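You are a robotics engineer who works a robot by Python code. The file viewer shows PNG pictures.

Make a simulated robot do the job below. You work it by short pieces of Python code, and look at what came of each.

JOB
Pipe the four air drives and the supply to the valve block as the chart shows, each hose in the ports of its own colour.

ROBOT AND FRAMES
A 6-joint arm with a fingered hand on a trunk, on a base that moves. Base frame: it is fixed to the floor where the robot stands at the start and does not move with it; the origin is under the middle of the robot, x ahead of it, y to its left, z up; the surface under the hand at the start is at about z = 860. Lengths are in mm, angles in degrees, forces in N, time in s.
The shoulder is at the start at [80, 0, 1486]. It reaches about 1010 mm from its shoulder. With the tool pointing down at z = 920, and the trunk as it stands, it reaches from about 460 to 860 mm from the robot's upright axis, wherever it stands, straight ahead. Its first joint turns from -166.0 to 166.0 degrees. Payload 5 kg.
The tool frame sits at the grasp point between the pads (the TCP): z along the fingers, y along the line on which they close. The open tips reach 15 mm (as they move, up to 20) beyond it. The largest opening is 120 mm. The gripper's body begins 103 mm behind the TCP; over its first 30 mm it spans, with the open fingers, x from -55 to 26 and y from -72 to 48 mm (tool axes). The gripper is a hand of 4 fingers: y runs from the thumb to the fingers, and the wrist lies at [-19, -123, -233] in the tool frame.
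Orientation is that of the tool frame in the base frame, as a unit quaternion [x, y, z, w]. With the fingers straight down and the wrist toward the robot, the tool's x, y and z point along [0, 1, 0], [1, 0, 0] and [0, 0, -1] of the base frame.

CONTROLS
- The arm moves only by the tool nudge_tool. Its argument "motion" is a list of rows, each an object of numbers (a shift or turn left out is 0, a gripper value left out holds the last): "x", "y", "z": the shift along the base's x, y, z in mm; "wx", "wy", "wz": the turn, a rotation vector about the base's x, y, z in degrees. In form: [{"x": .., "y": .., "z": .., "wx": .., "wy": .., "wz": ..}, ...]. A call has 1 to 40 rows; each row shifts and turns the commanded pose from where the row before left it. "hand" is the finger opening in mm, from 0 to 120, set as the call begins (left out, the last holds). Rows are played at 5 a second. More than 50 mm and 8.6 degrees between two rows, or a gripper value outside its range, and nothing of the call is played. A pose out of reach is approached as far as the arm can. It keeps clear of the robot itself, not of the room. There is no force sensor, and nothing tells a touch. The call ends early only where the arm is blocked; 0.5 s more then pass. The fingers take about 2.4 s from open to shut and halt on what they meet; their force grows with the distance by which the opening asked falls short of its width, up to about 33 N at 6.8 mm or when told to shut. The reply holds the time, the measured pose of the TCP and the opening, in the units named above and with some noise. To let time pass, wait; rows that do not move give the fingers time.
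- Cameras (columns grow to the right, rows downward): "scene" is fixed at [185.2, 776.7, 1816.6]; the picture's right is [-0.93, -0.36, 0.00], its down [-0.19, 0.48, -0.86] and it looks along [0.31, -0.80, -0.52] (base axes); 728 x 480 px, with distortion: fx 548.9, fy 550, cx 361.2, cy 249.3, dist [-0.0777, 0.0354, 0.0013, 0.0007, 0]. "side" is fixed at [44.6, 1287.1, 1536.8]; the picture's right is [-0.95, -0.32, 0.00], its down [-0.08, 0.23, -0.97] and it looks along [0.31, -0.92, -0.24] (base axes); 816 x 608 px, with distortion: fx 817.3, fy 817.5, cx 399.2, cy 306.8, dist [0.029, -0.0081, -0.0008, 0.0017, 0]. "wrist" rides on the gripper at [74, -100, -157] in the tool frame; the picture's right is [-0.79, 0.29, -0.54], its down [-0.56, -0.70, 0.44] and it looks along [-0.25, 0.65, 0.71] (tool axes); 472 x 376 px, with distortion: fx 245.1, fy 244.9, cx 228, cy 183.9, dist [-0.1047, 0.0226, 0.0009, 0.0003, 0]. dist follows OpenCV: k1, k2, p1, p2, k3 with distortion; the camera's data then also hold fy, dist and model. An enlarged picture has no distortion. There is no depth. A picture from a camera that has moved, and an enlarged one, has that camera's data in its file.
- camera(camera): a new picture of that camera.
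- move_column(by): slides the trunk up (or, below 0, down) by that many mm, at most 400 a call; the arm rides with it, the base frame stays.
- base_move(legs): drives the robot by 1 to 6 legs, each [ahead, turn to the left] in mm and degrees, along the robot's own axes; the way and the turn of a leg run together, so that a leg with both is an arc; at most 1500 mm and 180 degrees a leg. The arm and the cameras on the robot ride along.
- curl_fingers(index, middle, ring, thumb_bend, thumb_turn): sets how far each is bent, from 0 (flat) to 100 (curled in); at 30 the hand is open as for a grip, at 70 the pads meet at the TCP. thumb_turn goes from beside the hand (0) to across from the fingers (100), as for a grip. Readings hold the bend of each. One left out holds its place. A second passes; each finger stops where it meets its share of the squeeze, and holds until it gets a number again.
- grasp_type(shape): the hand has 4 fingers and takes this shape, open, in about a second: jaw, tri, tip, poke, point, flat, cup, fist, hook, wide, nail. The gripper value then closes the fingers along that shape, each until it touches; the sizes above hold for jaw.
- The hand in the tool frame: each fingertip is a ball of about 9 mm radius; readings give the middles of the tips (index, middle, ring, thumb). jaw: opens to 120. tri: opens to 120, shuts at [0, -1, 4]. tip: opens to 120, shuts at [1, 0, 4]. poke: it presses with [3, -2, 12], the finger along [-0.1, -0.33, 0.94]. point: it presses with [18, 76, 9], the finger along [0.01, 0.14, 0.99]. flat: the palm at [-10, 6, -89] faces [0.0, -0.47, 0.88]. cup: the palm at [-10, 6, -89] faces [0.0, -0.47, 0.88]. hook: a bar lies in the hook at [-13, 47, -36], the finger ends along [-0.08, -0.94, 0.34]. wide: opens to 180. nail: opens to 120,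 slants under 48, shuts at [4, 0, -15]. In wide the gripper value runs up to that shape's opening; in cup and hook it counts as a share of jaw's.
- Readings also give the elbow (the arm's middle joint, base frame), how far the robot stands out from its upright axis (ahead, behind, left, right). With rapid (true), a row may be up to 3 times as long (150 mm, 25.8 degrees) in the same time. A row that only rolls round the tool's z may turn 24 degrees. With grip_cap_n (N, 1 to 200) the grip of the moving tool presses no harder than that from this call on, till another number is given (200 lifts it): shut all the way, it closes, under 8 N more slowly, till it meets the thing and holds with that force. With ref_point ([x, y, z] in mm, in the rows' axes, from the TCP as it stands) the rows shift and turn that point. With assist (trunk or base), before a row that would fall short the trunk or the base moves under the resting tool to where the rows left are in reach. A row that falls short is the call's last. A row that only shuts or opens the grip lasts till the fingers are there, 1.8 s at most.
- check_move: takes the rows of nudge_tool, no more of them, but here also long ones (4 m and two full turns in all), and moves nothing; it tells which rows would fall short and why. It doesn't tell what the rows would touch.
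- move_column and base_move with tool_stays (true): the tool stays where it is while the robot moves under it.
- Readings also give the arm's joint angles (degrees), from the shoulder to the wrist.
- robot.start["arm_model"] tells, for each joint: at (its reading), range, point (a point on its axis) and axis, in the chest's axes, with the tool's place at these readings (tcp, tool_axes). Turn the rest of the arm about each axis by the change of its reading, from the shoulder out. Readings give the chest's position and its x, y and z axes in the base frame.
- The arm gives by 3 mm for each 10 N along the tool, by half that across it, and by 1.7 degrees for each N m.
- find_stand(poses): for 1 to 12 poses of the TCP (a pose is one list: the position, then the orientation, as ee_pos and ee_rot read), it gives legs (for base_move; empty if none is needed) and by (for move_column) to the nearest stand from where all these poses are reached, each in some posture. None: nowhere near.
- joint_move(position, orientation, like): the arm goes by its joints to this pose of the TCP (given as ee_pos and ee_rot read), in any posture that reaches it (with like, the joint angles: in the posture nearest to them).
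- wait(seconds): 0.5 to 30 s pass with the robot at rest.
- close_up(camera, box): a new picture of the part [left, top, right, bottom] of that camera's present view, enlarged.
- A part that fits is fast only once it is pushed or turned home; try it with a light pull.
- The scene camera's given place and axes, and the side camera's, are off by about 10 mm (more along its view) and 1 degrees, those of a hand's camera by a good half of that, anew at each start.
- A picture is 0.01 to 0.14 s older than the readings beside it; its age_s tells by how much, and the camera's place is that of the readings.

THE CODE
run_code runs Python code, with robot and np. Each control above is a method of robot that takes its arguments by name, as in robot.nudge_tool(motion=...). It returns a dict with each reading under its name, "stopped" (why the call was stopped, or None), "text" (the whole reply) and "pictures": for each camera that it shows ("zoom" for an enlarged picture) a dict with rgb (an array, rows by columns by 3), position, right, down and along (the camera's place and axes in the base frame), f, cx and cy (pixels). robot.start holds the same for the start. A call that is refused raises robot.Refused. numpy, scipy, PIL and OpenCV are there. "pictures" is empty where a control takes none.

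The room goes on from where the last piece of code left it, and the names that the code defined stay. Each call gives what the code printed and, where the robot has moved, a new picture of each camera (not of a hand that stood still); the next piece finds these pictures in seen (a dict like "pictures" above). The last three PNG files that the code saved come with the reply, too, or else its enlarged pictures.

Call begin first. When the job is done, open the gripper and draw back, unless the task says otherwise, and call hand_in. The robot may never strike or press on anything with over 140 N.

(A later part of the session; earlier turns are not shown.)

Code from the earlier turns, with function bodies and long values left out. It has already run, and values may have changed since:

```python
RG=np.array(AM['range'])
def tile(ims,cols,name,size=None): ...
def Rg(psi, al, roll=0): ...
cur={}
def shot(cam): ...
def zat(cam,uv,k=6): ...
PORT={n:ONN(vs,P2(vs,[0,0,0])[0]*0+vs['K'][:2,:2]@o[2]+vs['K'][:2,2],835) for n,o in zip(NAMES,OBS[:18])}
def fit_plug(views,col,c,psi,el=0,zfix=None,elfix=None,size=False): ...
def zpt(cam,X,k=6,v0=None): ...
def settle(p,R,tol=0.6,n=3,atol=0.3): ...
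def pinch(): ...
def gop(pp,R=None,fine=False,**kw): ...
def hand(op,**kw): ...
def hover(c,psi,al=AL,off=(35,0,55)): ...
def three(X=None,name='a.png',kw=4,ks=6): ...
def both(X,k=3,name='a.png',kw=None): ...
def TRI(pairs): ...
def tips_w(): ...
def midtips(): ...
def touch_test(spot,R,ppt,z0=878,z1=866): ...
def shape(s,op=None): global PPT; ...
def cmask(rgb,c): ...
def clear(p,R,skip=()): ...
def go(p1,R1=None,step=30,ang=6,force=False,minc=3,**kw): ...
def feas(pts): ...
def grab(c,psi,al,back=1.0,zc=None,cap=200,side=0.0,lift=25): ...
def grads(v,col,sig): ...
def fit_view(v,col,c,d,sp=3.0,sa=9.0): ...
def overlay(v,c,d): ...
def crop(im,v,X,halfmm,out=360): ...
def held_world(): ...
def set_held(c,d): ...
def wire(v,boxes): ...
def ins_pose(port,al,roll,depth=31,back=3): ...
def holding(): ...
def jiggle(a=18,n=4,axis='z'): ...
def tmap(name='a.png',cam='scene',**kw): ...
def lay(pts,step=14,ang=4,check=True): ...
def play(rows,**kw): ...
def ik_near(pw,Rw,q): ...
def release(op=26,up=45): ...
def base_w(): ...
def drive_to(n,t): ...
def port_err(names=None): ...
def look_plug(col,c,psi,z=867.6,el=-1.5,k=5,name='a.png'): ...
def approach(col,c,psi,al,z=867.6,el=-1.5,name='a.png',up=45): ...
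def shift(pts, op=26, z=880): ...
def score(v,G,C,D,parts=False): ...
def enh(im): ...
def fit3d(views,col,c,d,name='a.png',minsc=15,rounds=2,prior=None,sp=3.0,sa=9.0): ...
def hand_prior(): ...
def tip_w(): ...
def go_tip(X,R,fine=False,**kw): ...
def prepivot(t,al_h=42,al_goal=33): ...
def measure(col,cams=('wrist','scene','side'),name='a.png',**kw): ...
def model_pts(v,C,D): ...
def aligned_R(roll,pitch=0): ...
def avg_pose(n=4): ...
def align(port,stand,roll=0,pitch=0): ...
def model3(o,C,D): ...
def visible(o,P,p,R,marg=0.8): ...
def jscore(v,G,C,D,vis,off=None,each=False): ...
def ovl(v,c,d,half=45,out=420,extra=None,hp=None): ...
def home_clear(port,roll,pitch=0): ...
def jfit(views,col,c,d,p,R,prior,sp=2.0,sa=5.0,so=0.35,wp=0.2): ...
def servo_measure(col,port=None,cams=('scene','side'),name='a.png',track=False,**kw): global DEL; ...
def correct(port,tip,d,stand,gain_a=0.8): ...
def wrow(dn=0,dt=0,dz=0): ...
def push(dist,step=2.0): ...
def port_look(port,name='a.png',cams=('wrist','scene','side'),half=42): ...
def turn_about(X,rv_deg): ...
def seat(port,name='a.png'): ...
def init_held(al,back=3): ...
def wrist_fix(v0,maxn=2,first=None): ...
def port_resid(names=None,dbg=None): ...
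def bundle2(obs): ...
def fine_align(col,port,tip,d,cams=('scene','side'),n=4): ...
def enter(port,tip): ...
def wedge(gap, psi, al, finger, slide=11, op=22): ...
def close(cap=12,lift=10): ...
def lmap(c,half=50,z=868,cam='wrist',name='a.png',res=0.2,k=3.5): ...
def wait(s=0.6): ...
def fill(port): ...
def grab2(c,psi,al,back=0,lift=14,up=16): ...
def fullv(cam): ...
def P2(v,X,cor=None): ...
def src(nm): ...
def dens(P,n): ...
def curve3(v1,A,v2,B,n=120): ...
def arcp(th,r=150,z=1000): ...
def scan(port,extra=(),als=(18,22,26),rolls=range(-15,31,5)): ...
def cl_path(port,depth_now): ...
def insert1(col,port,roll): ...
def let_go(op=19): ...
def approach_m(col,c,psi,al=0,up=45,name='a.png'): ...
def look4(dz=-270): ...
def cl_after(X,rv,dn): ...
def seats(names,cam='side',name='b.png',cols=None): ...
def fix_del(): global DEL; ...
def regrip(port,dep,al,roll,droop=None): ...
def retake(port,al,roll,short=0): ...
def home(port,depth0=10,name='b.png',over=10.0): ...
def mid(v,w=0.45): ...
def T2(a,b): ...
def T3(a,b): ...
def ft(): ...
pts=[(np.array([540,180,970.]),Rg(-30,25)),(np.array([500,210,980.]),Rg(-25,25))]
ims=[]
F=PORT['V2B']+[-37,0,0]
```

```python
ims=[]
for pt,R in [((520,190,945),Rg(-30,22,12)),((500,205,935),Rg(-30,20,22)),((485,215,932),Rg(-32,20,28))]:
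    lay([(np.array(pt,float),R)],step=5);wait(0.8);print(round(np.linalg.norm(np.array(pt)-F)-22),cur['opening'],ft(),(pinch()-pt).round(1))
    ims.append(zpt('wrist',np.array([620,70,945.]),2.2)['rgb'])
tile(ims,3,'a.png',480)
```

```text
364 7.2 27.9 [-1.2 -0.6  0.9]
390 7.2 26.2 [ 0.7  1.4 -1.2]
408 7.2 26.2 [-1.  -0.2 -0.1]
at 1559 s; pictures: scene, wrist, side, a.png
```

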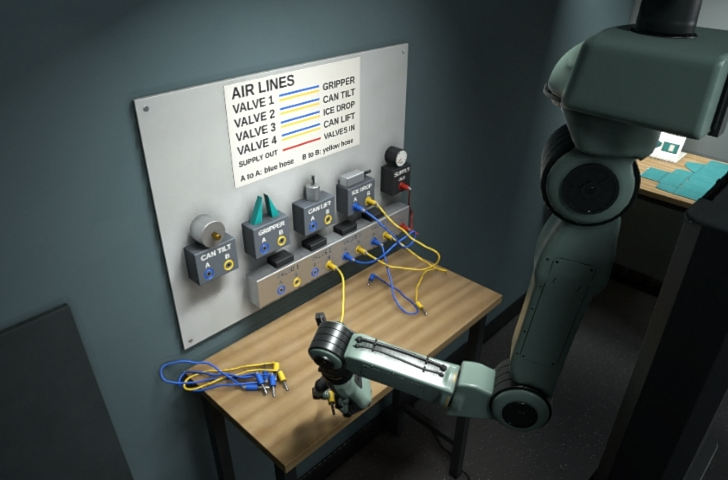

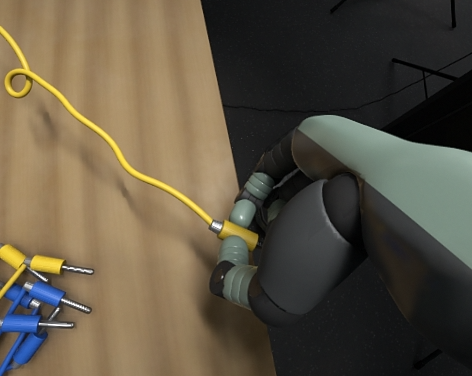

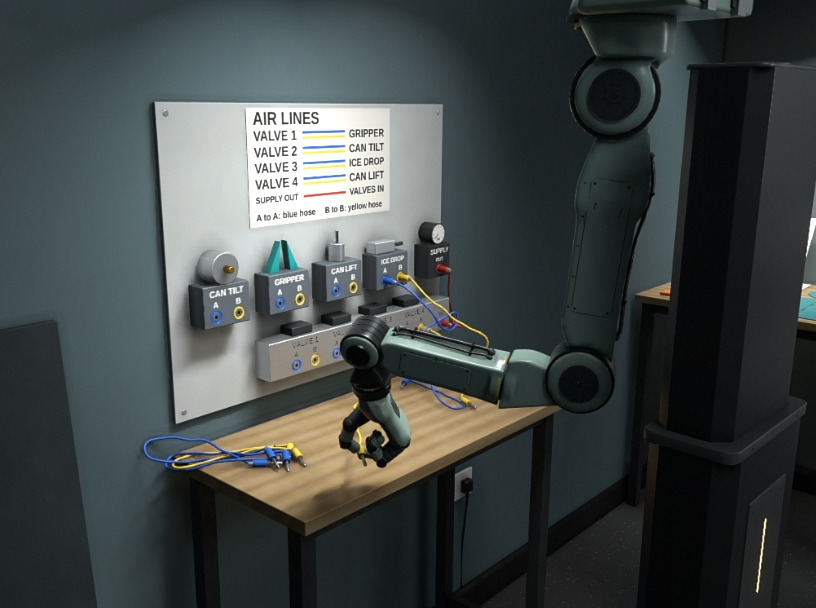

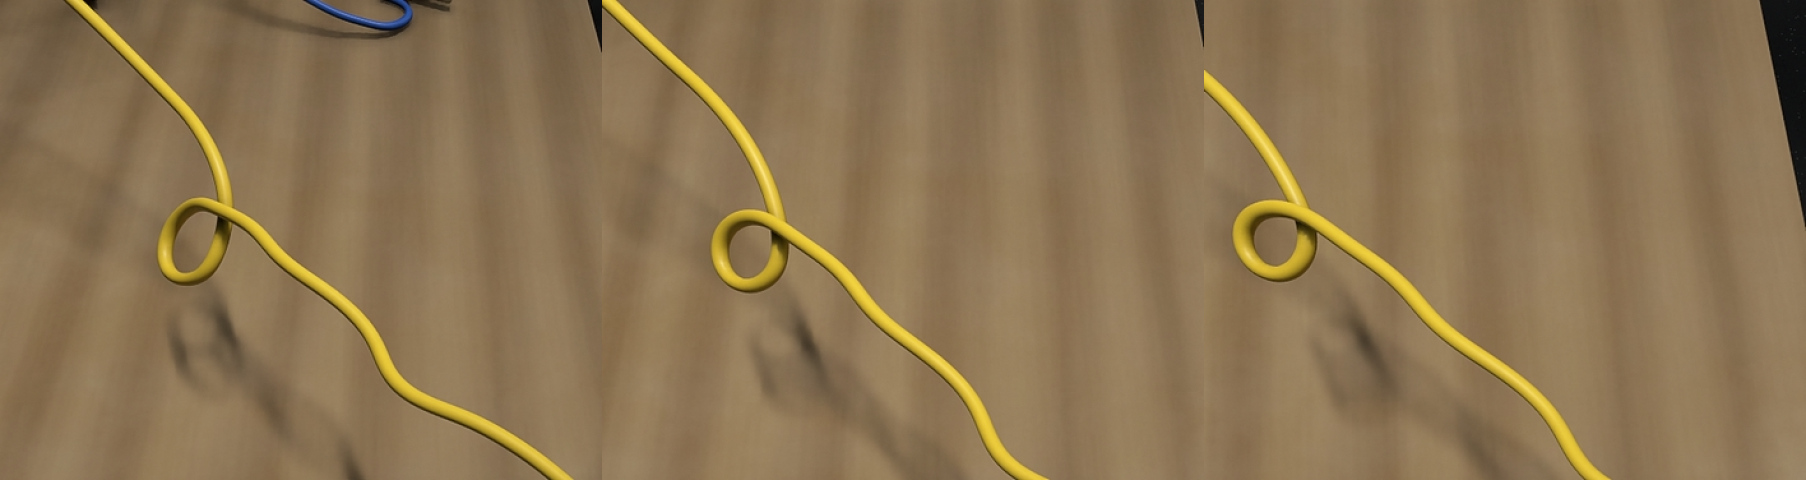

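```python
ims=[]
for pt,R in [((485,240,935),Rg(-32,20,30)),((485,262,938),Rg(-32,20,30)),((485,282,940),Rg(-33,20,32))]:
    lay([(np.array(pt,float),R)],step=4);wait(0.8);print(round(np.linalg.norm(np.array(pt)-F)-22),cur['opening'],ft(),(pinch()-pt).round(1))
    ims.append(zpt('side',np.array([660,40,960.]),5)['rgb']);ims.append(shot('wrist')['rgb'])
tile([ims[i] for i in (0,2,4,1,3,5)],3,'a.png',440)
```

```text
426 7.2 26.2 [-0.5 -1.6  0.4]
442 7.2 26.2 [ 0.   0.1 -0.2]
457 7.5 25.3 [0.6 1.2 0.3]
at 1567 s; pictures: scene, wrist, side, a.png
```

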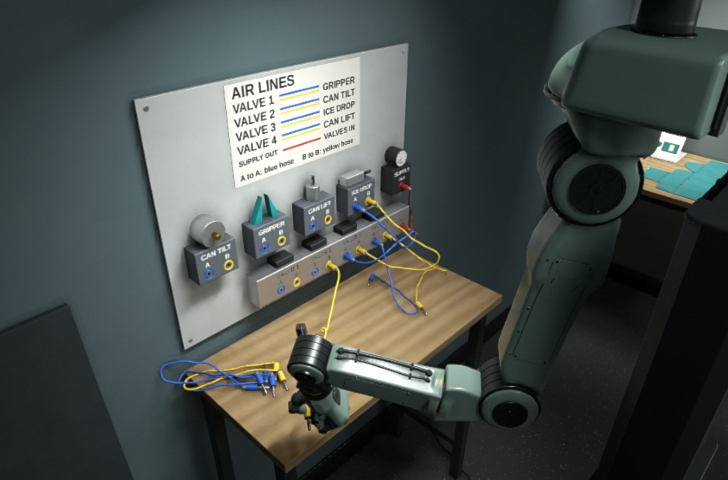

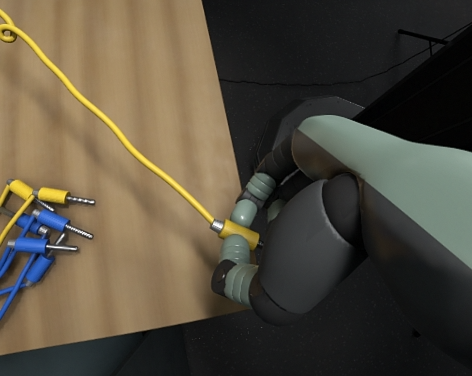

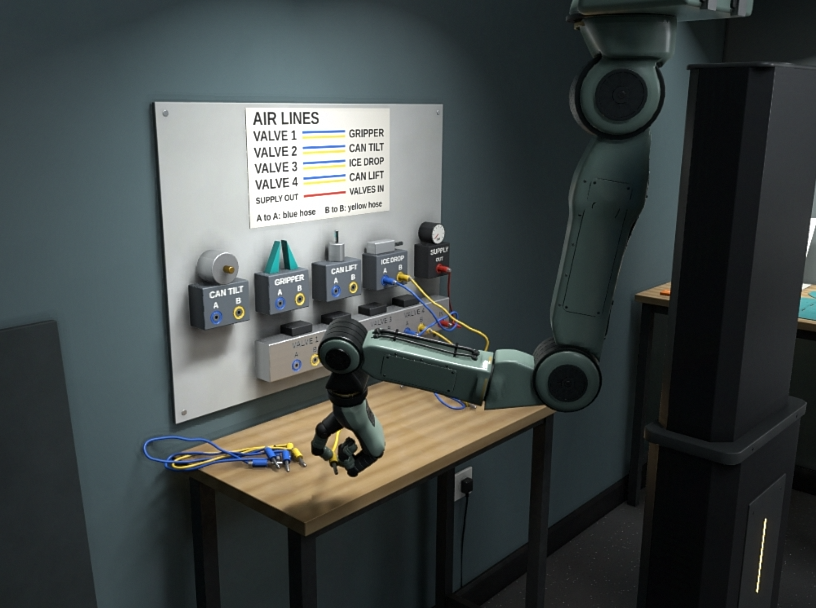

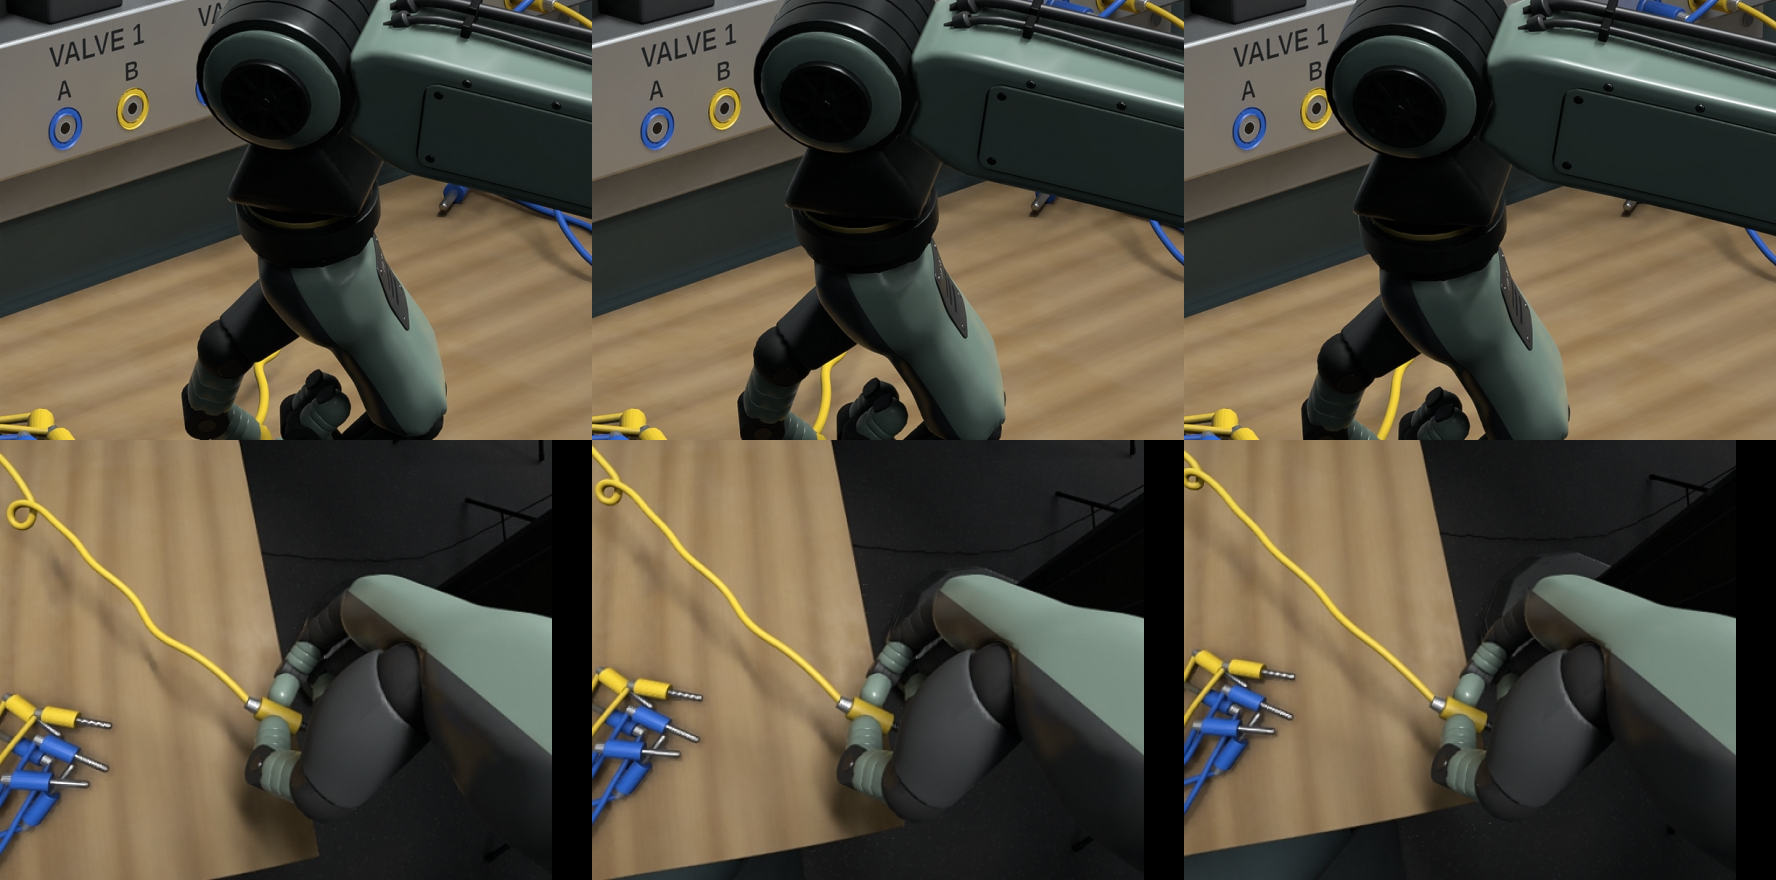

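```python
v0=shot('wrist');a=zat('wrist',np.array([40,40.]),6);b=zat('scene',np.array([326,325.]),8)
tile([a['rgb'],b['rgb']],2,'a.png',500)
```

```text
at 1567 s; pictures: a.png
```

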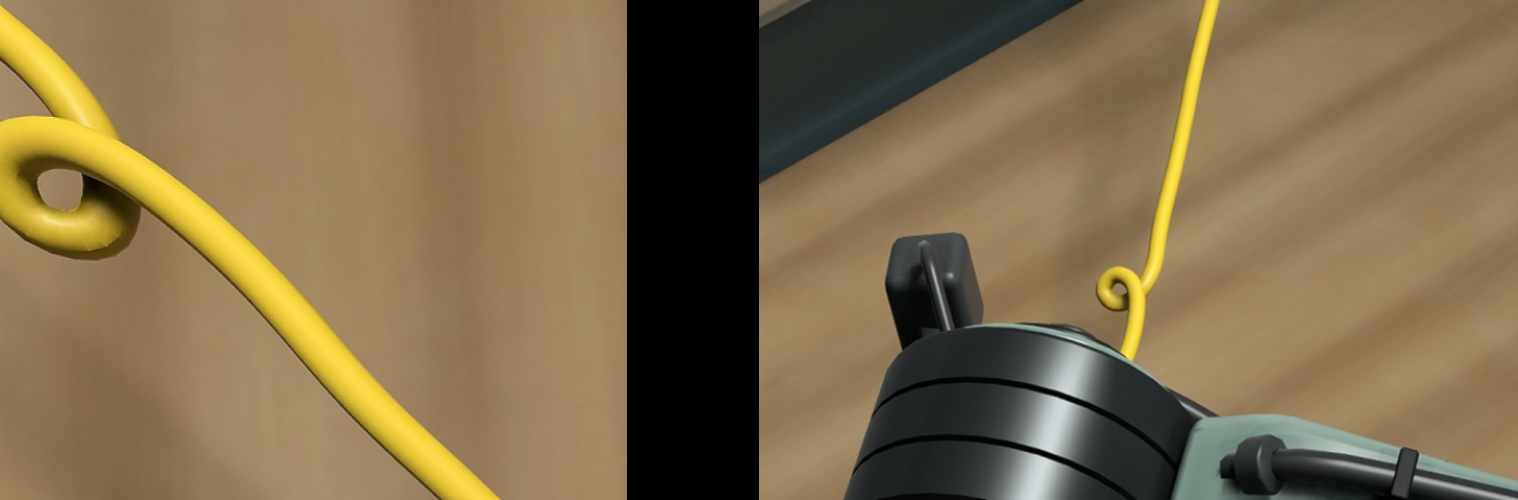

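```python
P0=np.array([490,120,945.])
pts=[(np.array([490,200,940.]),Rg(-30,20,28)),(P0,Rg(-30,20,30))]
feas(pts+[(P0,Rg(-30,20,0)),(P0,Rg(-30,20,-15))])
lay(pts,step=8);wait(1)
Xl=np.array([660,20,930.])
ims=[shot('wrist')['rgb'],zpt('scene',Xl,4)['rgb']]
lay([(P0,Rg(-30,20,0))],step=8);wait(1)
ims+=[shot('wrist')['rgb'],zpt('scene',Xl,4)['rgb']]
tile(ims,2,'a.png',480)
```

```text
[490. 200. 940.] margin 11 jump 5 [ -25.   -3.    0.  104.  -19. -100.  151.] (70.6, 'rPIP', 'table')
[490. 120. 945.] margin 11 jump 5 [-12.  -7.   0. 109. -17. -95. 139.] (71.8, 'rPIP', 'table')
[490. 120. 945.] margin 3 jump 5 [ -24.    5.    0.   91.  -39. -112.  139.] (78.3, 'rPIP', 'table')
[490. 120. 945.] margin -3 jump 5 [ -28.   11.    0.   77.  -48. -118.  139.] (91.1, 'rDIP', 'table')
at 1575 s; pictures: scene, wrist, side, a.png
```

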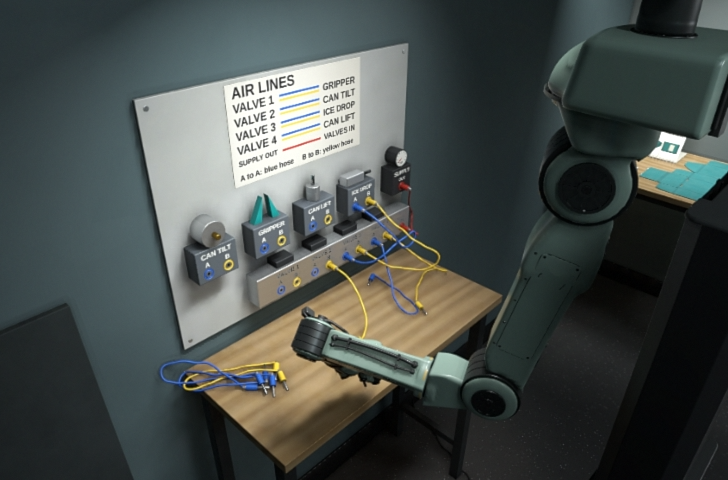

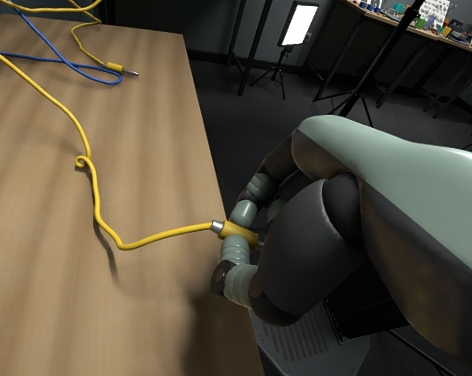

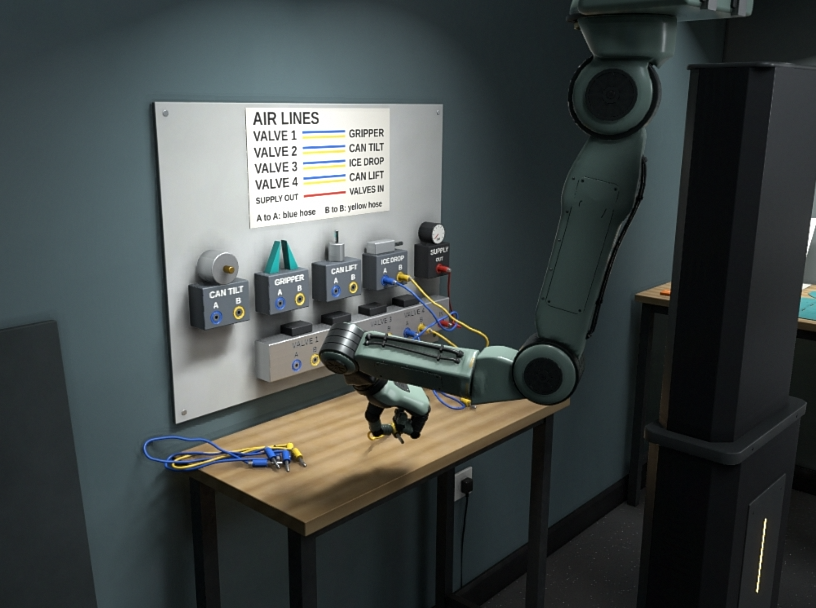

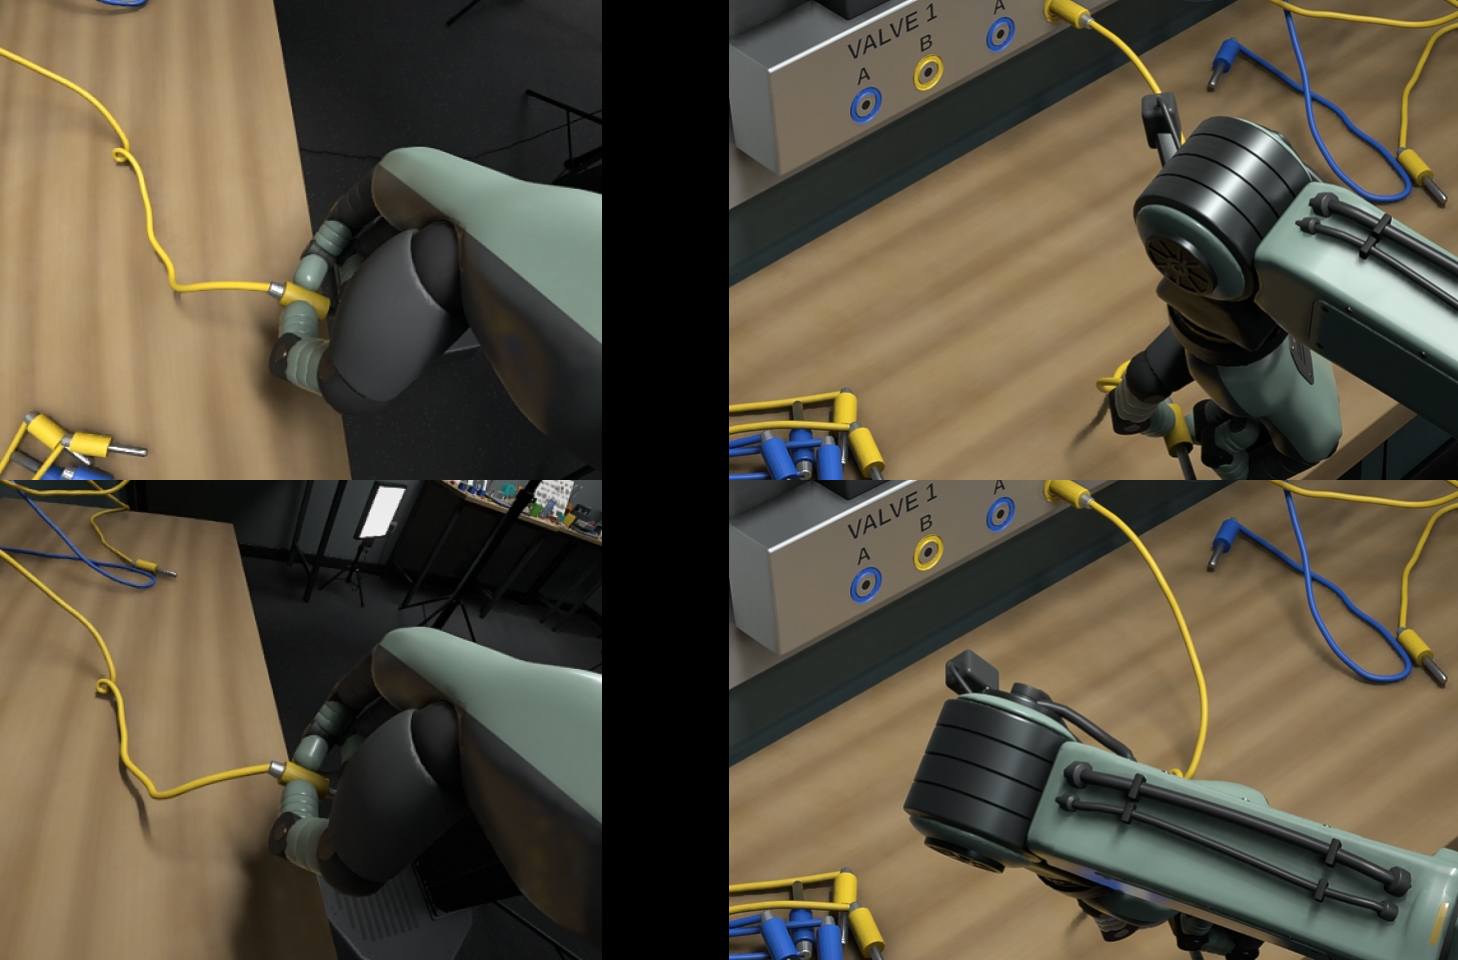

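```python
R=Rg(-35,18,30);A0=np.array([500,290,950.]);u=(A0-F)/np.linalg.norm(A0-F);print(np.linalg.norm(A0-F)-22)
feas([(np.array([495,200,945.]),Rg(-32,20,28)),(A0,R),(A0+u*60,R)])
lay([(np.array([495,200,945.]),Rg(-32,20,28)),(A0,R)],step=8);wait(0.5)
ims=[]
for k in range(4):
    if k: play([wrow(*(u*3))]*2+[{}]);wait(0.7)
    print(k,round((pinch()-A0)@u,1),cur['opening'],cur['fingertips'][0],cur['fingertips'][3])
    ims.append(zpt('scene',F+u*150,6)['rgb'])
tile(ims,2,'a.png',440)
```

```text
453.80802308432925
[495. 200. 945.] margin 4 jump 4 [ -25.   -2.    0.  104.  -19. -101.  153.] (73.6, 'rPIP', 'table')
[500. 290. 950.] margin 7 jump 3 [ -35.    5.    0.   97.  -17. -104.  165.] (74.3, 'rPIP', 'table')
[465. 338. 945.] margin -1 jump 4 [ -44.    5.    0.   96.  -16. -106.  173.] (81.0, 'rPIP', 'table')
0 0.6 7.4 [5.6, 11.0, -14.8] [2.4, -14.8, -17.1]
1 5.6 6.7 [5.6, 11.0, -14.8] [2.4, -14.8, -17.1]
2 11.9 6.0 [4.6, 9.9, -15.1] [4.4, -15.4, -17.8]
3 17.9 6.0 [4.6, 9.9, -15.1] [4.4, -15.4, -17.8]
at 1586 s; pictures: scene, wrist, side, a.png
```

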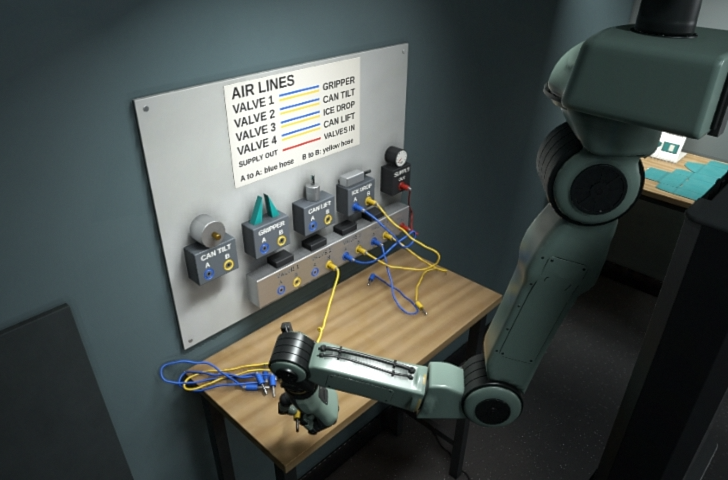

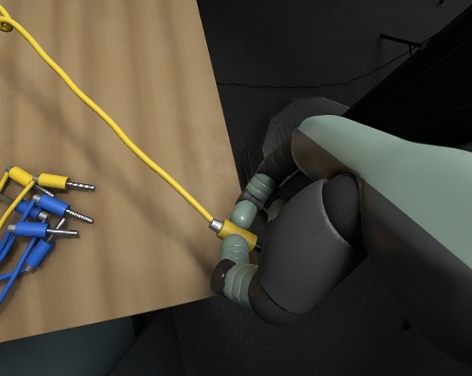

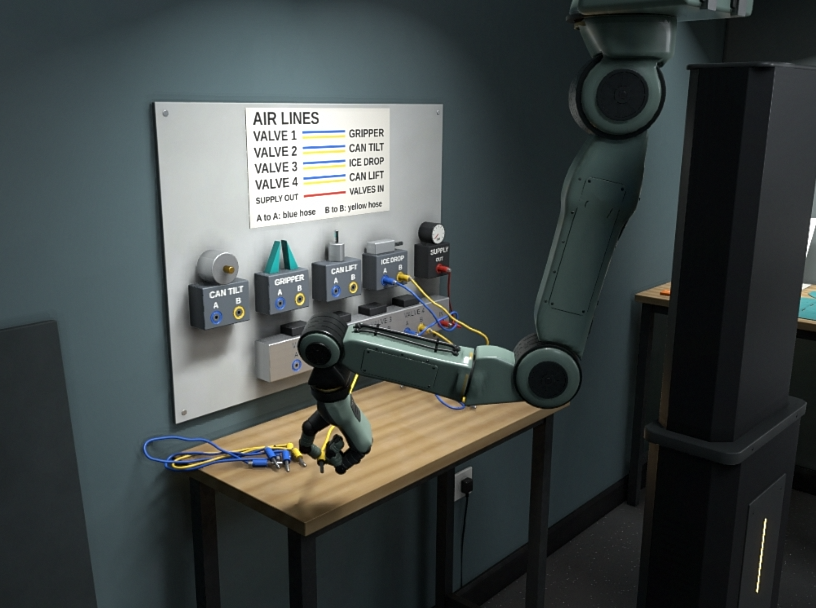

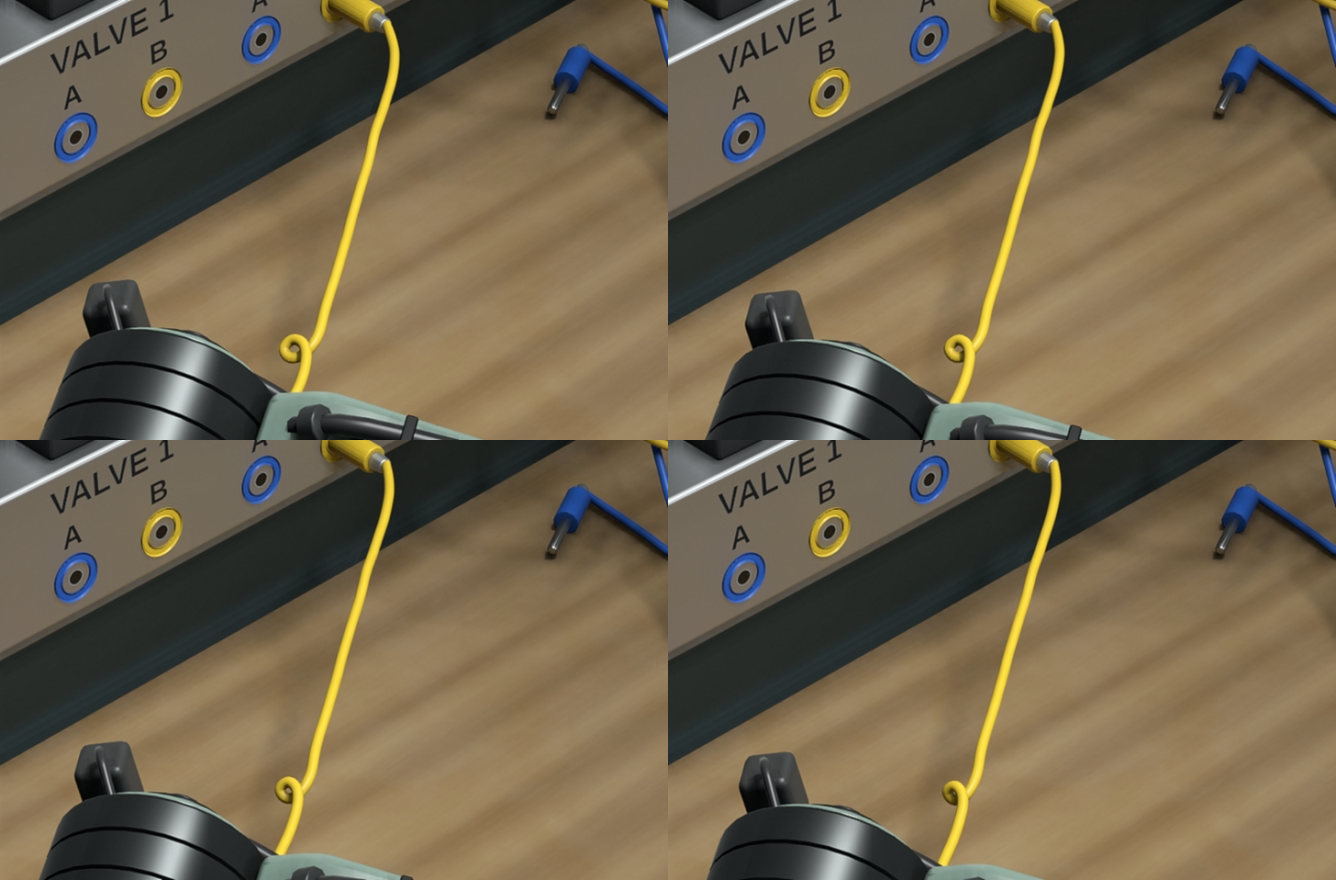

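```python
ims=[];cmd=18
for k in range(4):
    play([wrow(*(u*2))]*2+[dict(z=8),dict(z=-16),dict(z=16),dict(z=-8),{}]);wait(0.7);cmd+=4
    got=(pinch()-A0)@u
    print(cmd,round(got,1),cur['opening'],cur['fingertips'][0],cur['fingertips'][3])
    ims.append(zpt('scene',F+u*120,5)['rgb'])
    if cmd-got>2.5 or cur['opening']<4: break
tile(ims,2,'a.png',440)
```

```text
22 20.6 5.9 [4.6, 9.9, -15.1] [4.4, -15.4, -17.8]
26 24.4 5.9 [4.6, 9.9, -15.1] [4.4, -15.4, -17.8]
30 26.9 5.9 [4.6, 9.9, -15.1] [4.4, -15.4, -17.8]
at 1593 s; pictures: scene, wrist, side, a.png
```

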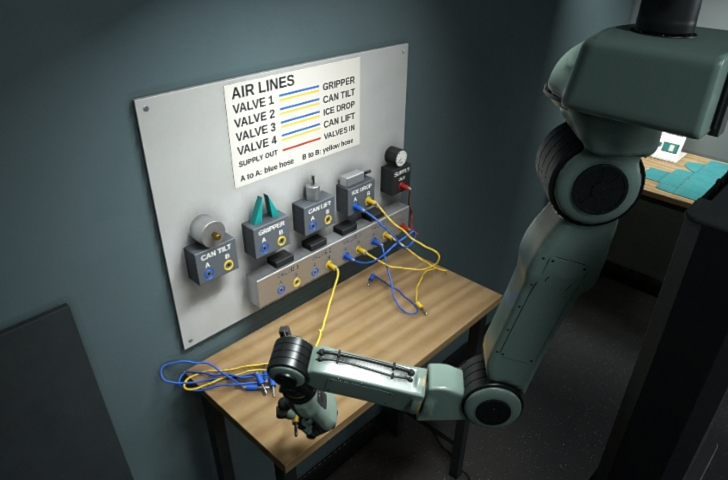

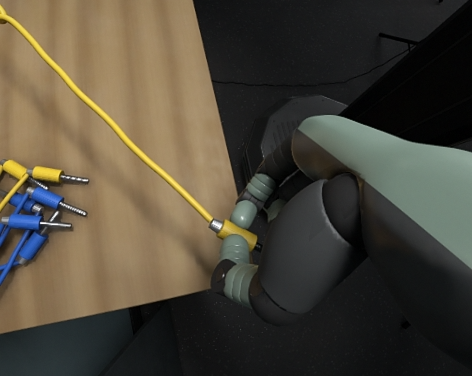

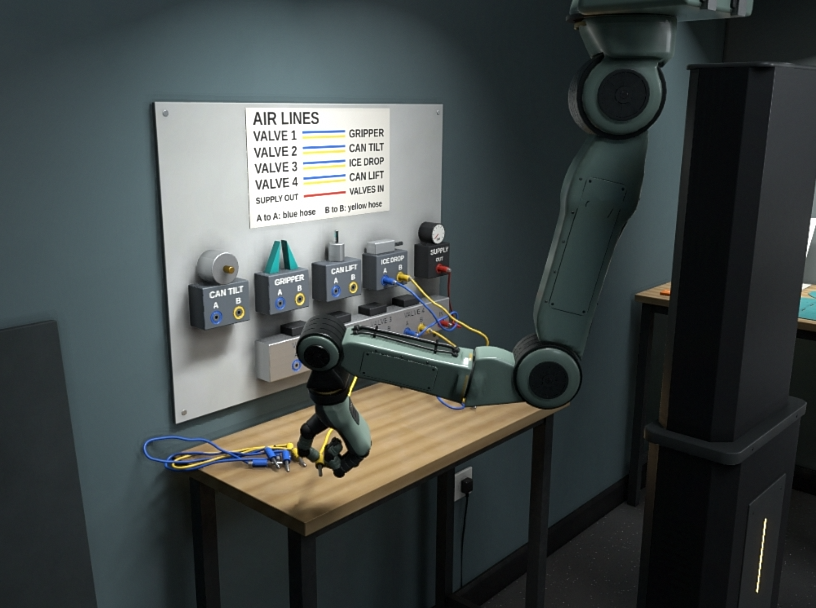

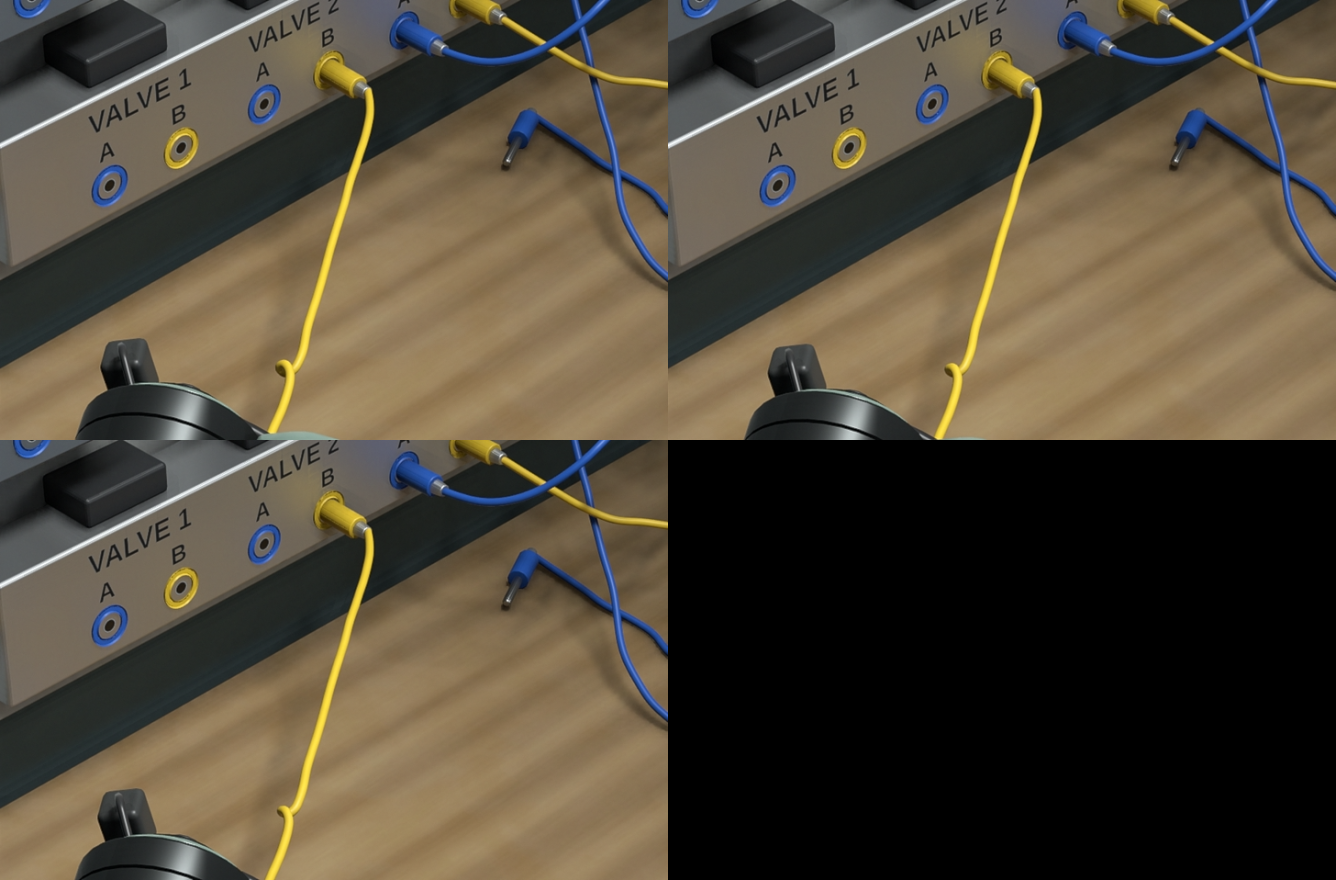

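```python
ims=[]
for k in range(4):
    play([wrow(*(u*2))]*2+[dict(z=6),dict(z=-12),dict(z=6),{}]);wait(0.9);cmd+=4
    got=(pinch()-A0)@u
    print(cmd,round(got,1),cur['opening'],cur['fingertips'][0],cur['fingertips'][3],cur['joint angles'][-1])
    ims.append(zpt('scene',F+u*120,5)['rgb'])
    if cmd-got>6 or cur['opening']<4: break
tile(ims,2,'a.png',440)
```

```text
34 31.8 5.8 [5.8, 11.2, -14.8] [2.6, -15.4, -18.0] 169.6
38 34.2 5.8 [5.8, 11.2, -14.8] [2.6, -15.4, -18.0] 170.1
42 38.3 5.7 [5.8, 11.2, -14.8] [3.2, -15.3, -16.4] 170.7
46 42.5 5.6 [5.8, 11.2, -14.8] [3.2, -15.3, -16.4] 171.2
at 1603 s; pictures: scene, wrist, side, a.png
```

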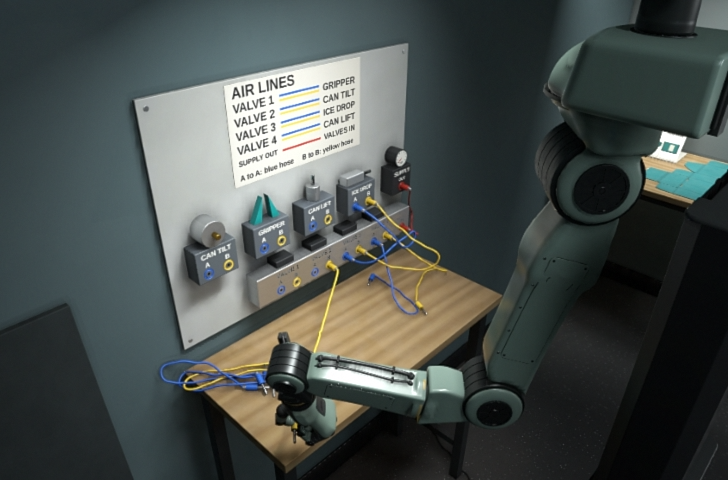

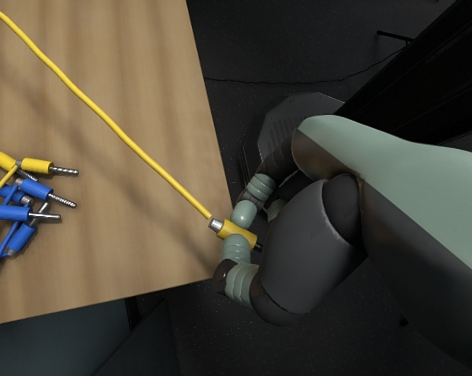

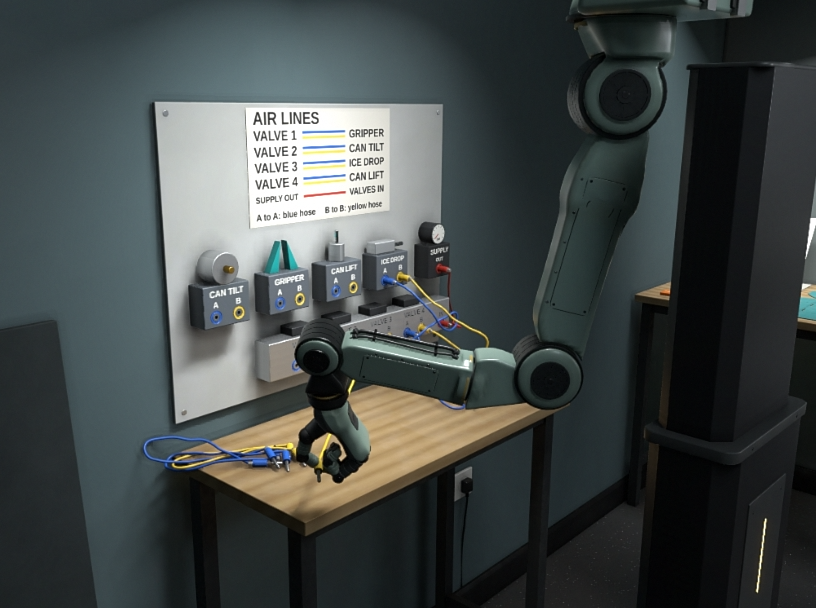

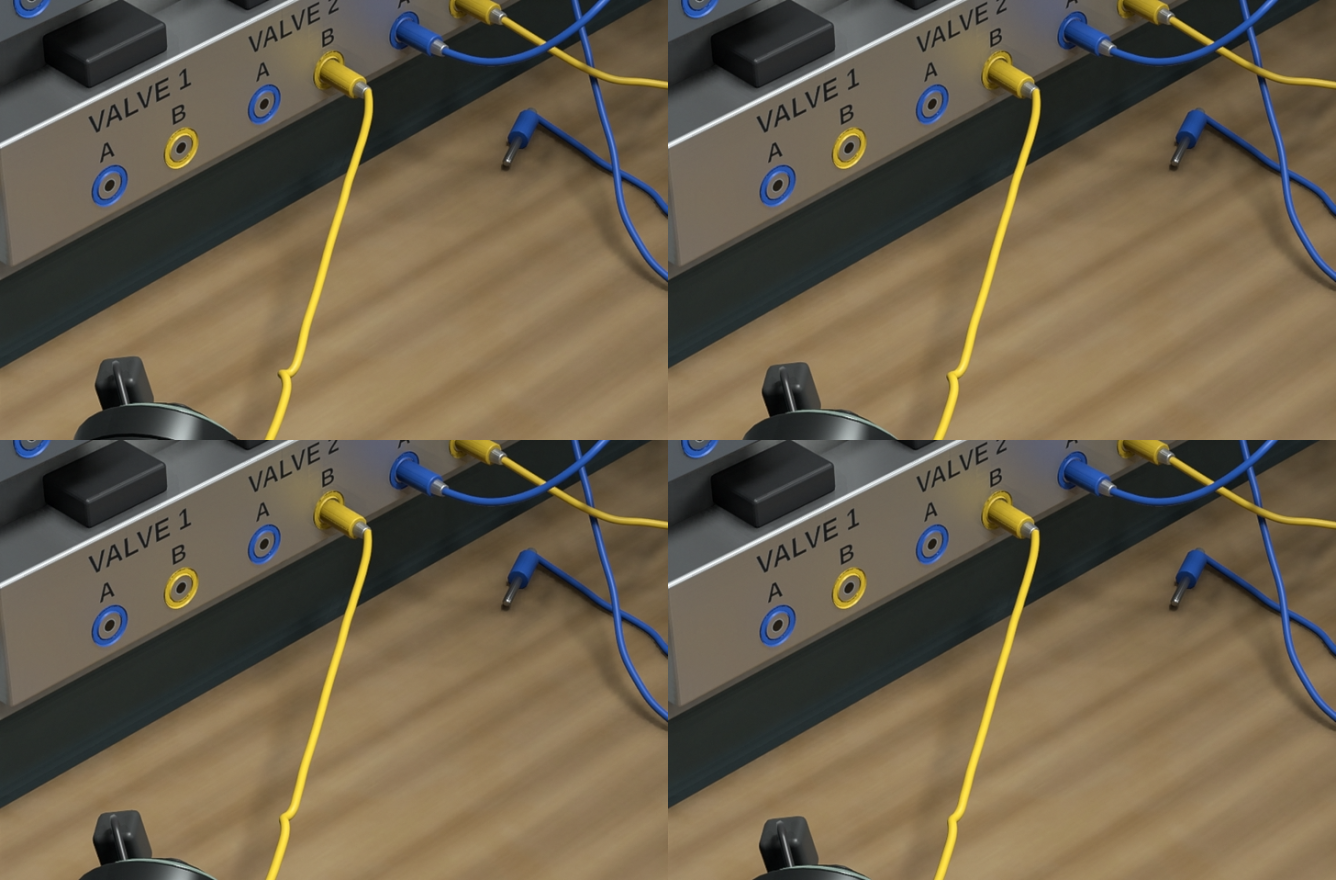

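```python
lay([(pinch()+u*2,Rg(-31,18,30))],step=2,ang=2);play([wrow(*(u*2))]*2+[{}]);wait(2);print((pinch()-A0)@u,cur['opening'])
ims=[zpt('scene',F+u*120,5)['rgb']]
pts=[(np.array([500,200,945.]),Rg(-32,20,24)),(np.array([520,100,920.]),Rg(-42,14,8)),(np.array([525,50,900.]),Rg(-50,12,0))]
feas(pts);lay(pts,step=10);wait(1)
ims+=[shot('wrist')['rgb']];tile(ims,2,'a.png',480)
```

```text
45.29176788865577 5.7
[500. 200. 945.] margin 7 jump 3 [ -27.    1.    0.  101.  -22. -104.  153.] (74.7, 'rPIP', 'table')
[520. 100. 920.] margin 5 jump 5 [ -15.   10.    0.   84.  -28. -110.  145.] (62.3, 'rPIP', 'table')
[525.  50. 900.] margin 4 jump 8 [  -9.   17.    0.   69.  -30. -111.  147.] (49.3, 'rPIP', 'table')
at 1615 s; pictures: scene, wrist, side, a.png
```

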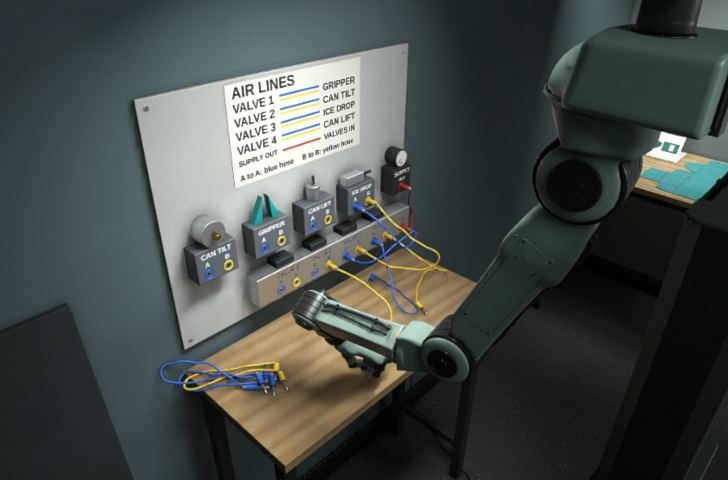

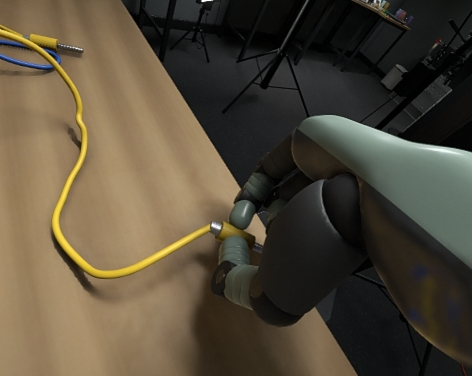

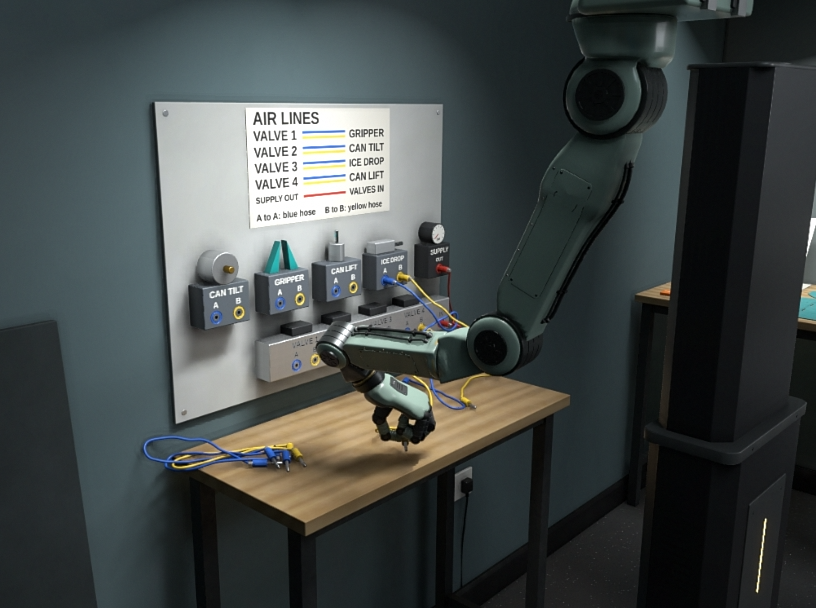

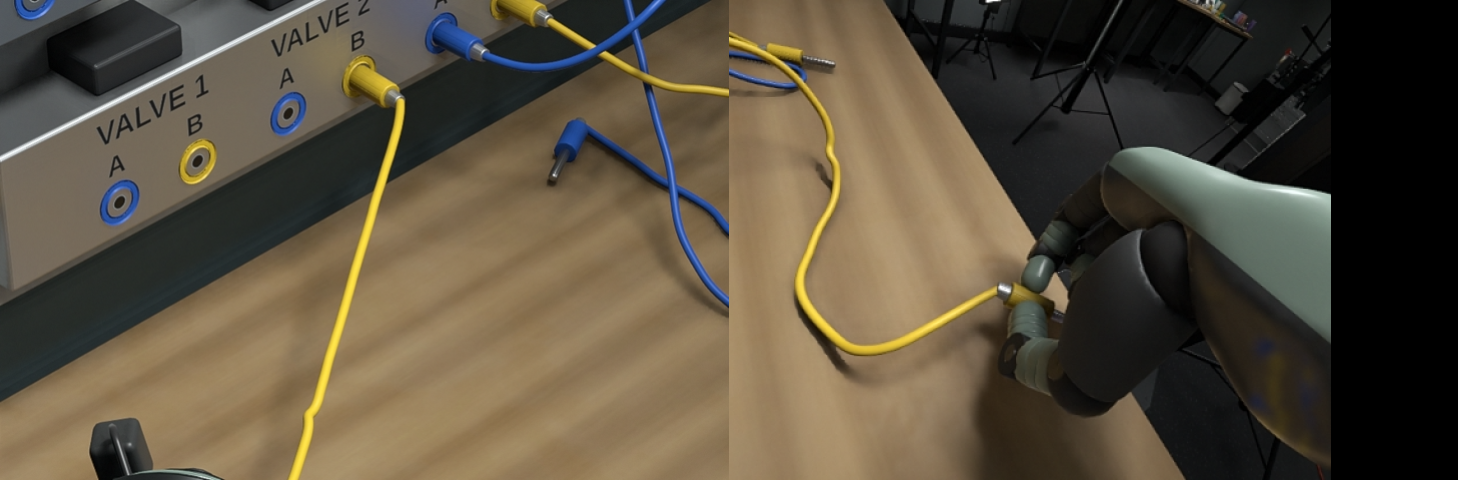

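```python
pts=[(np.array([560,70,895.]),Rg(-52,10,0)),(np.array([545,125,885.]),Rg(-46,10,0)),(np.array([545,130,871.]),Rg(-46,10,0))]
feas(pts);lay(pts,step=7);wait(1)
hand(26,grip_cap_n=200);wait(1)
ims=[shot('wrist')['rgb']]
play([dict(z=8)]*5+[{}]);wait(1.5)
ims+=[shot('wrist')['rgb']];tile(ims,2,'a.png',480)
```

```text
[560.  70. 895.] margin 5 jump 7 [ -10.   26.    0.   55.  -26. -108.  151.] (45.8, 'rPIP', 'table')
[545. 125. 885.] margin 6 jump 4 [ -17.   23.    0.   57.  -26. -109.  153.] (35.8, 'rPIP', 'table')
[545. 130. 871.] margin 9 jump 4 [ -17.   24.    0.   53.  -25. -106.  154.] (21.8, 'rPIP', 'table')
opening 27.9 [4.6, 22.0, -14.6] [2.5, -23.1, -15.4]
at 1627 s; pictures: scene, wrist, side, a.png
```

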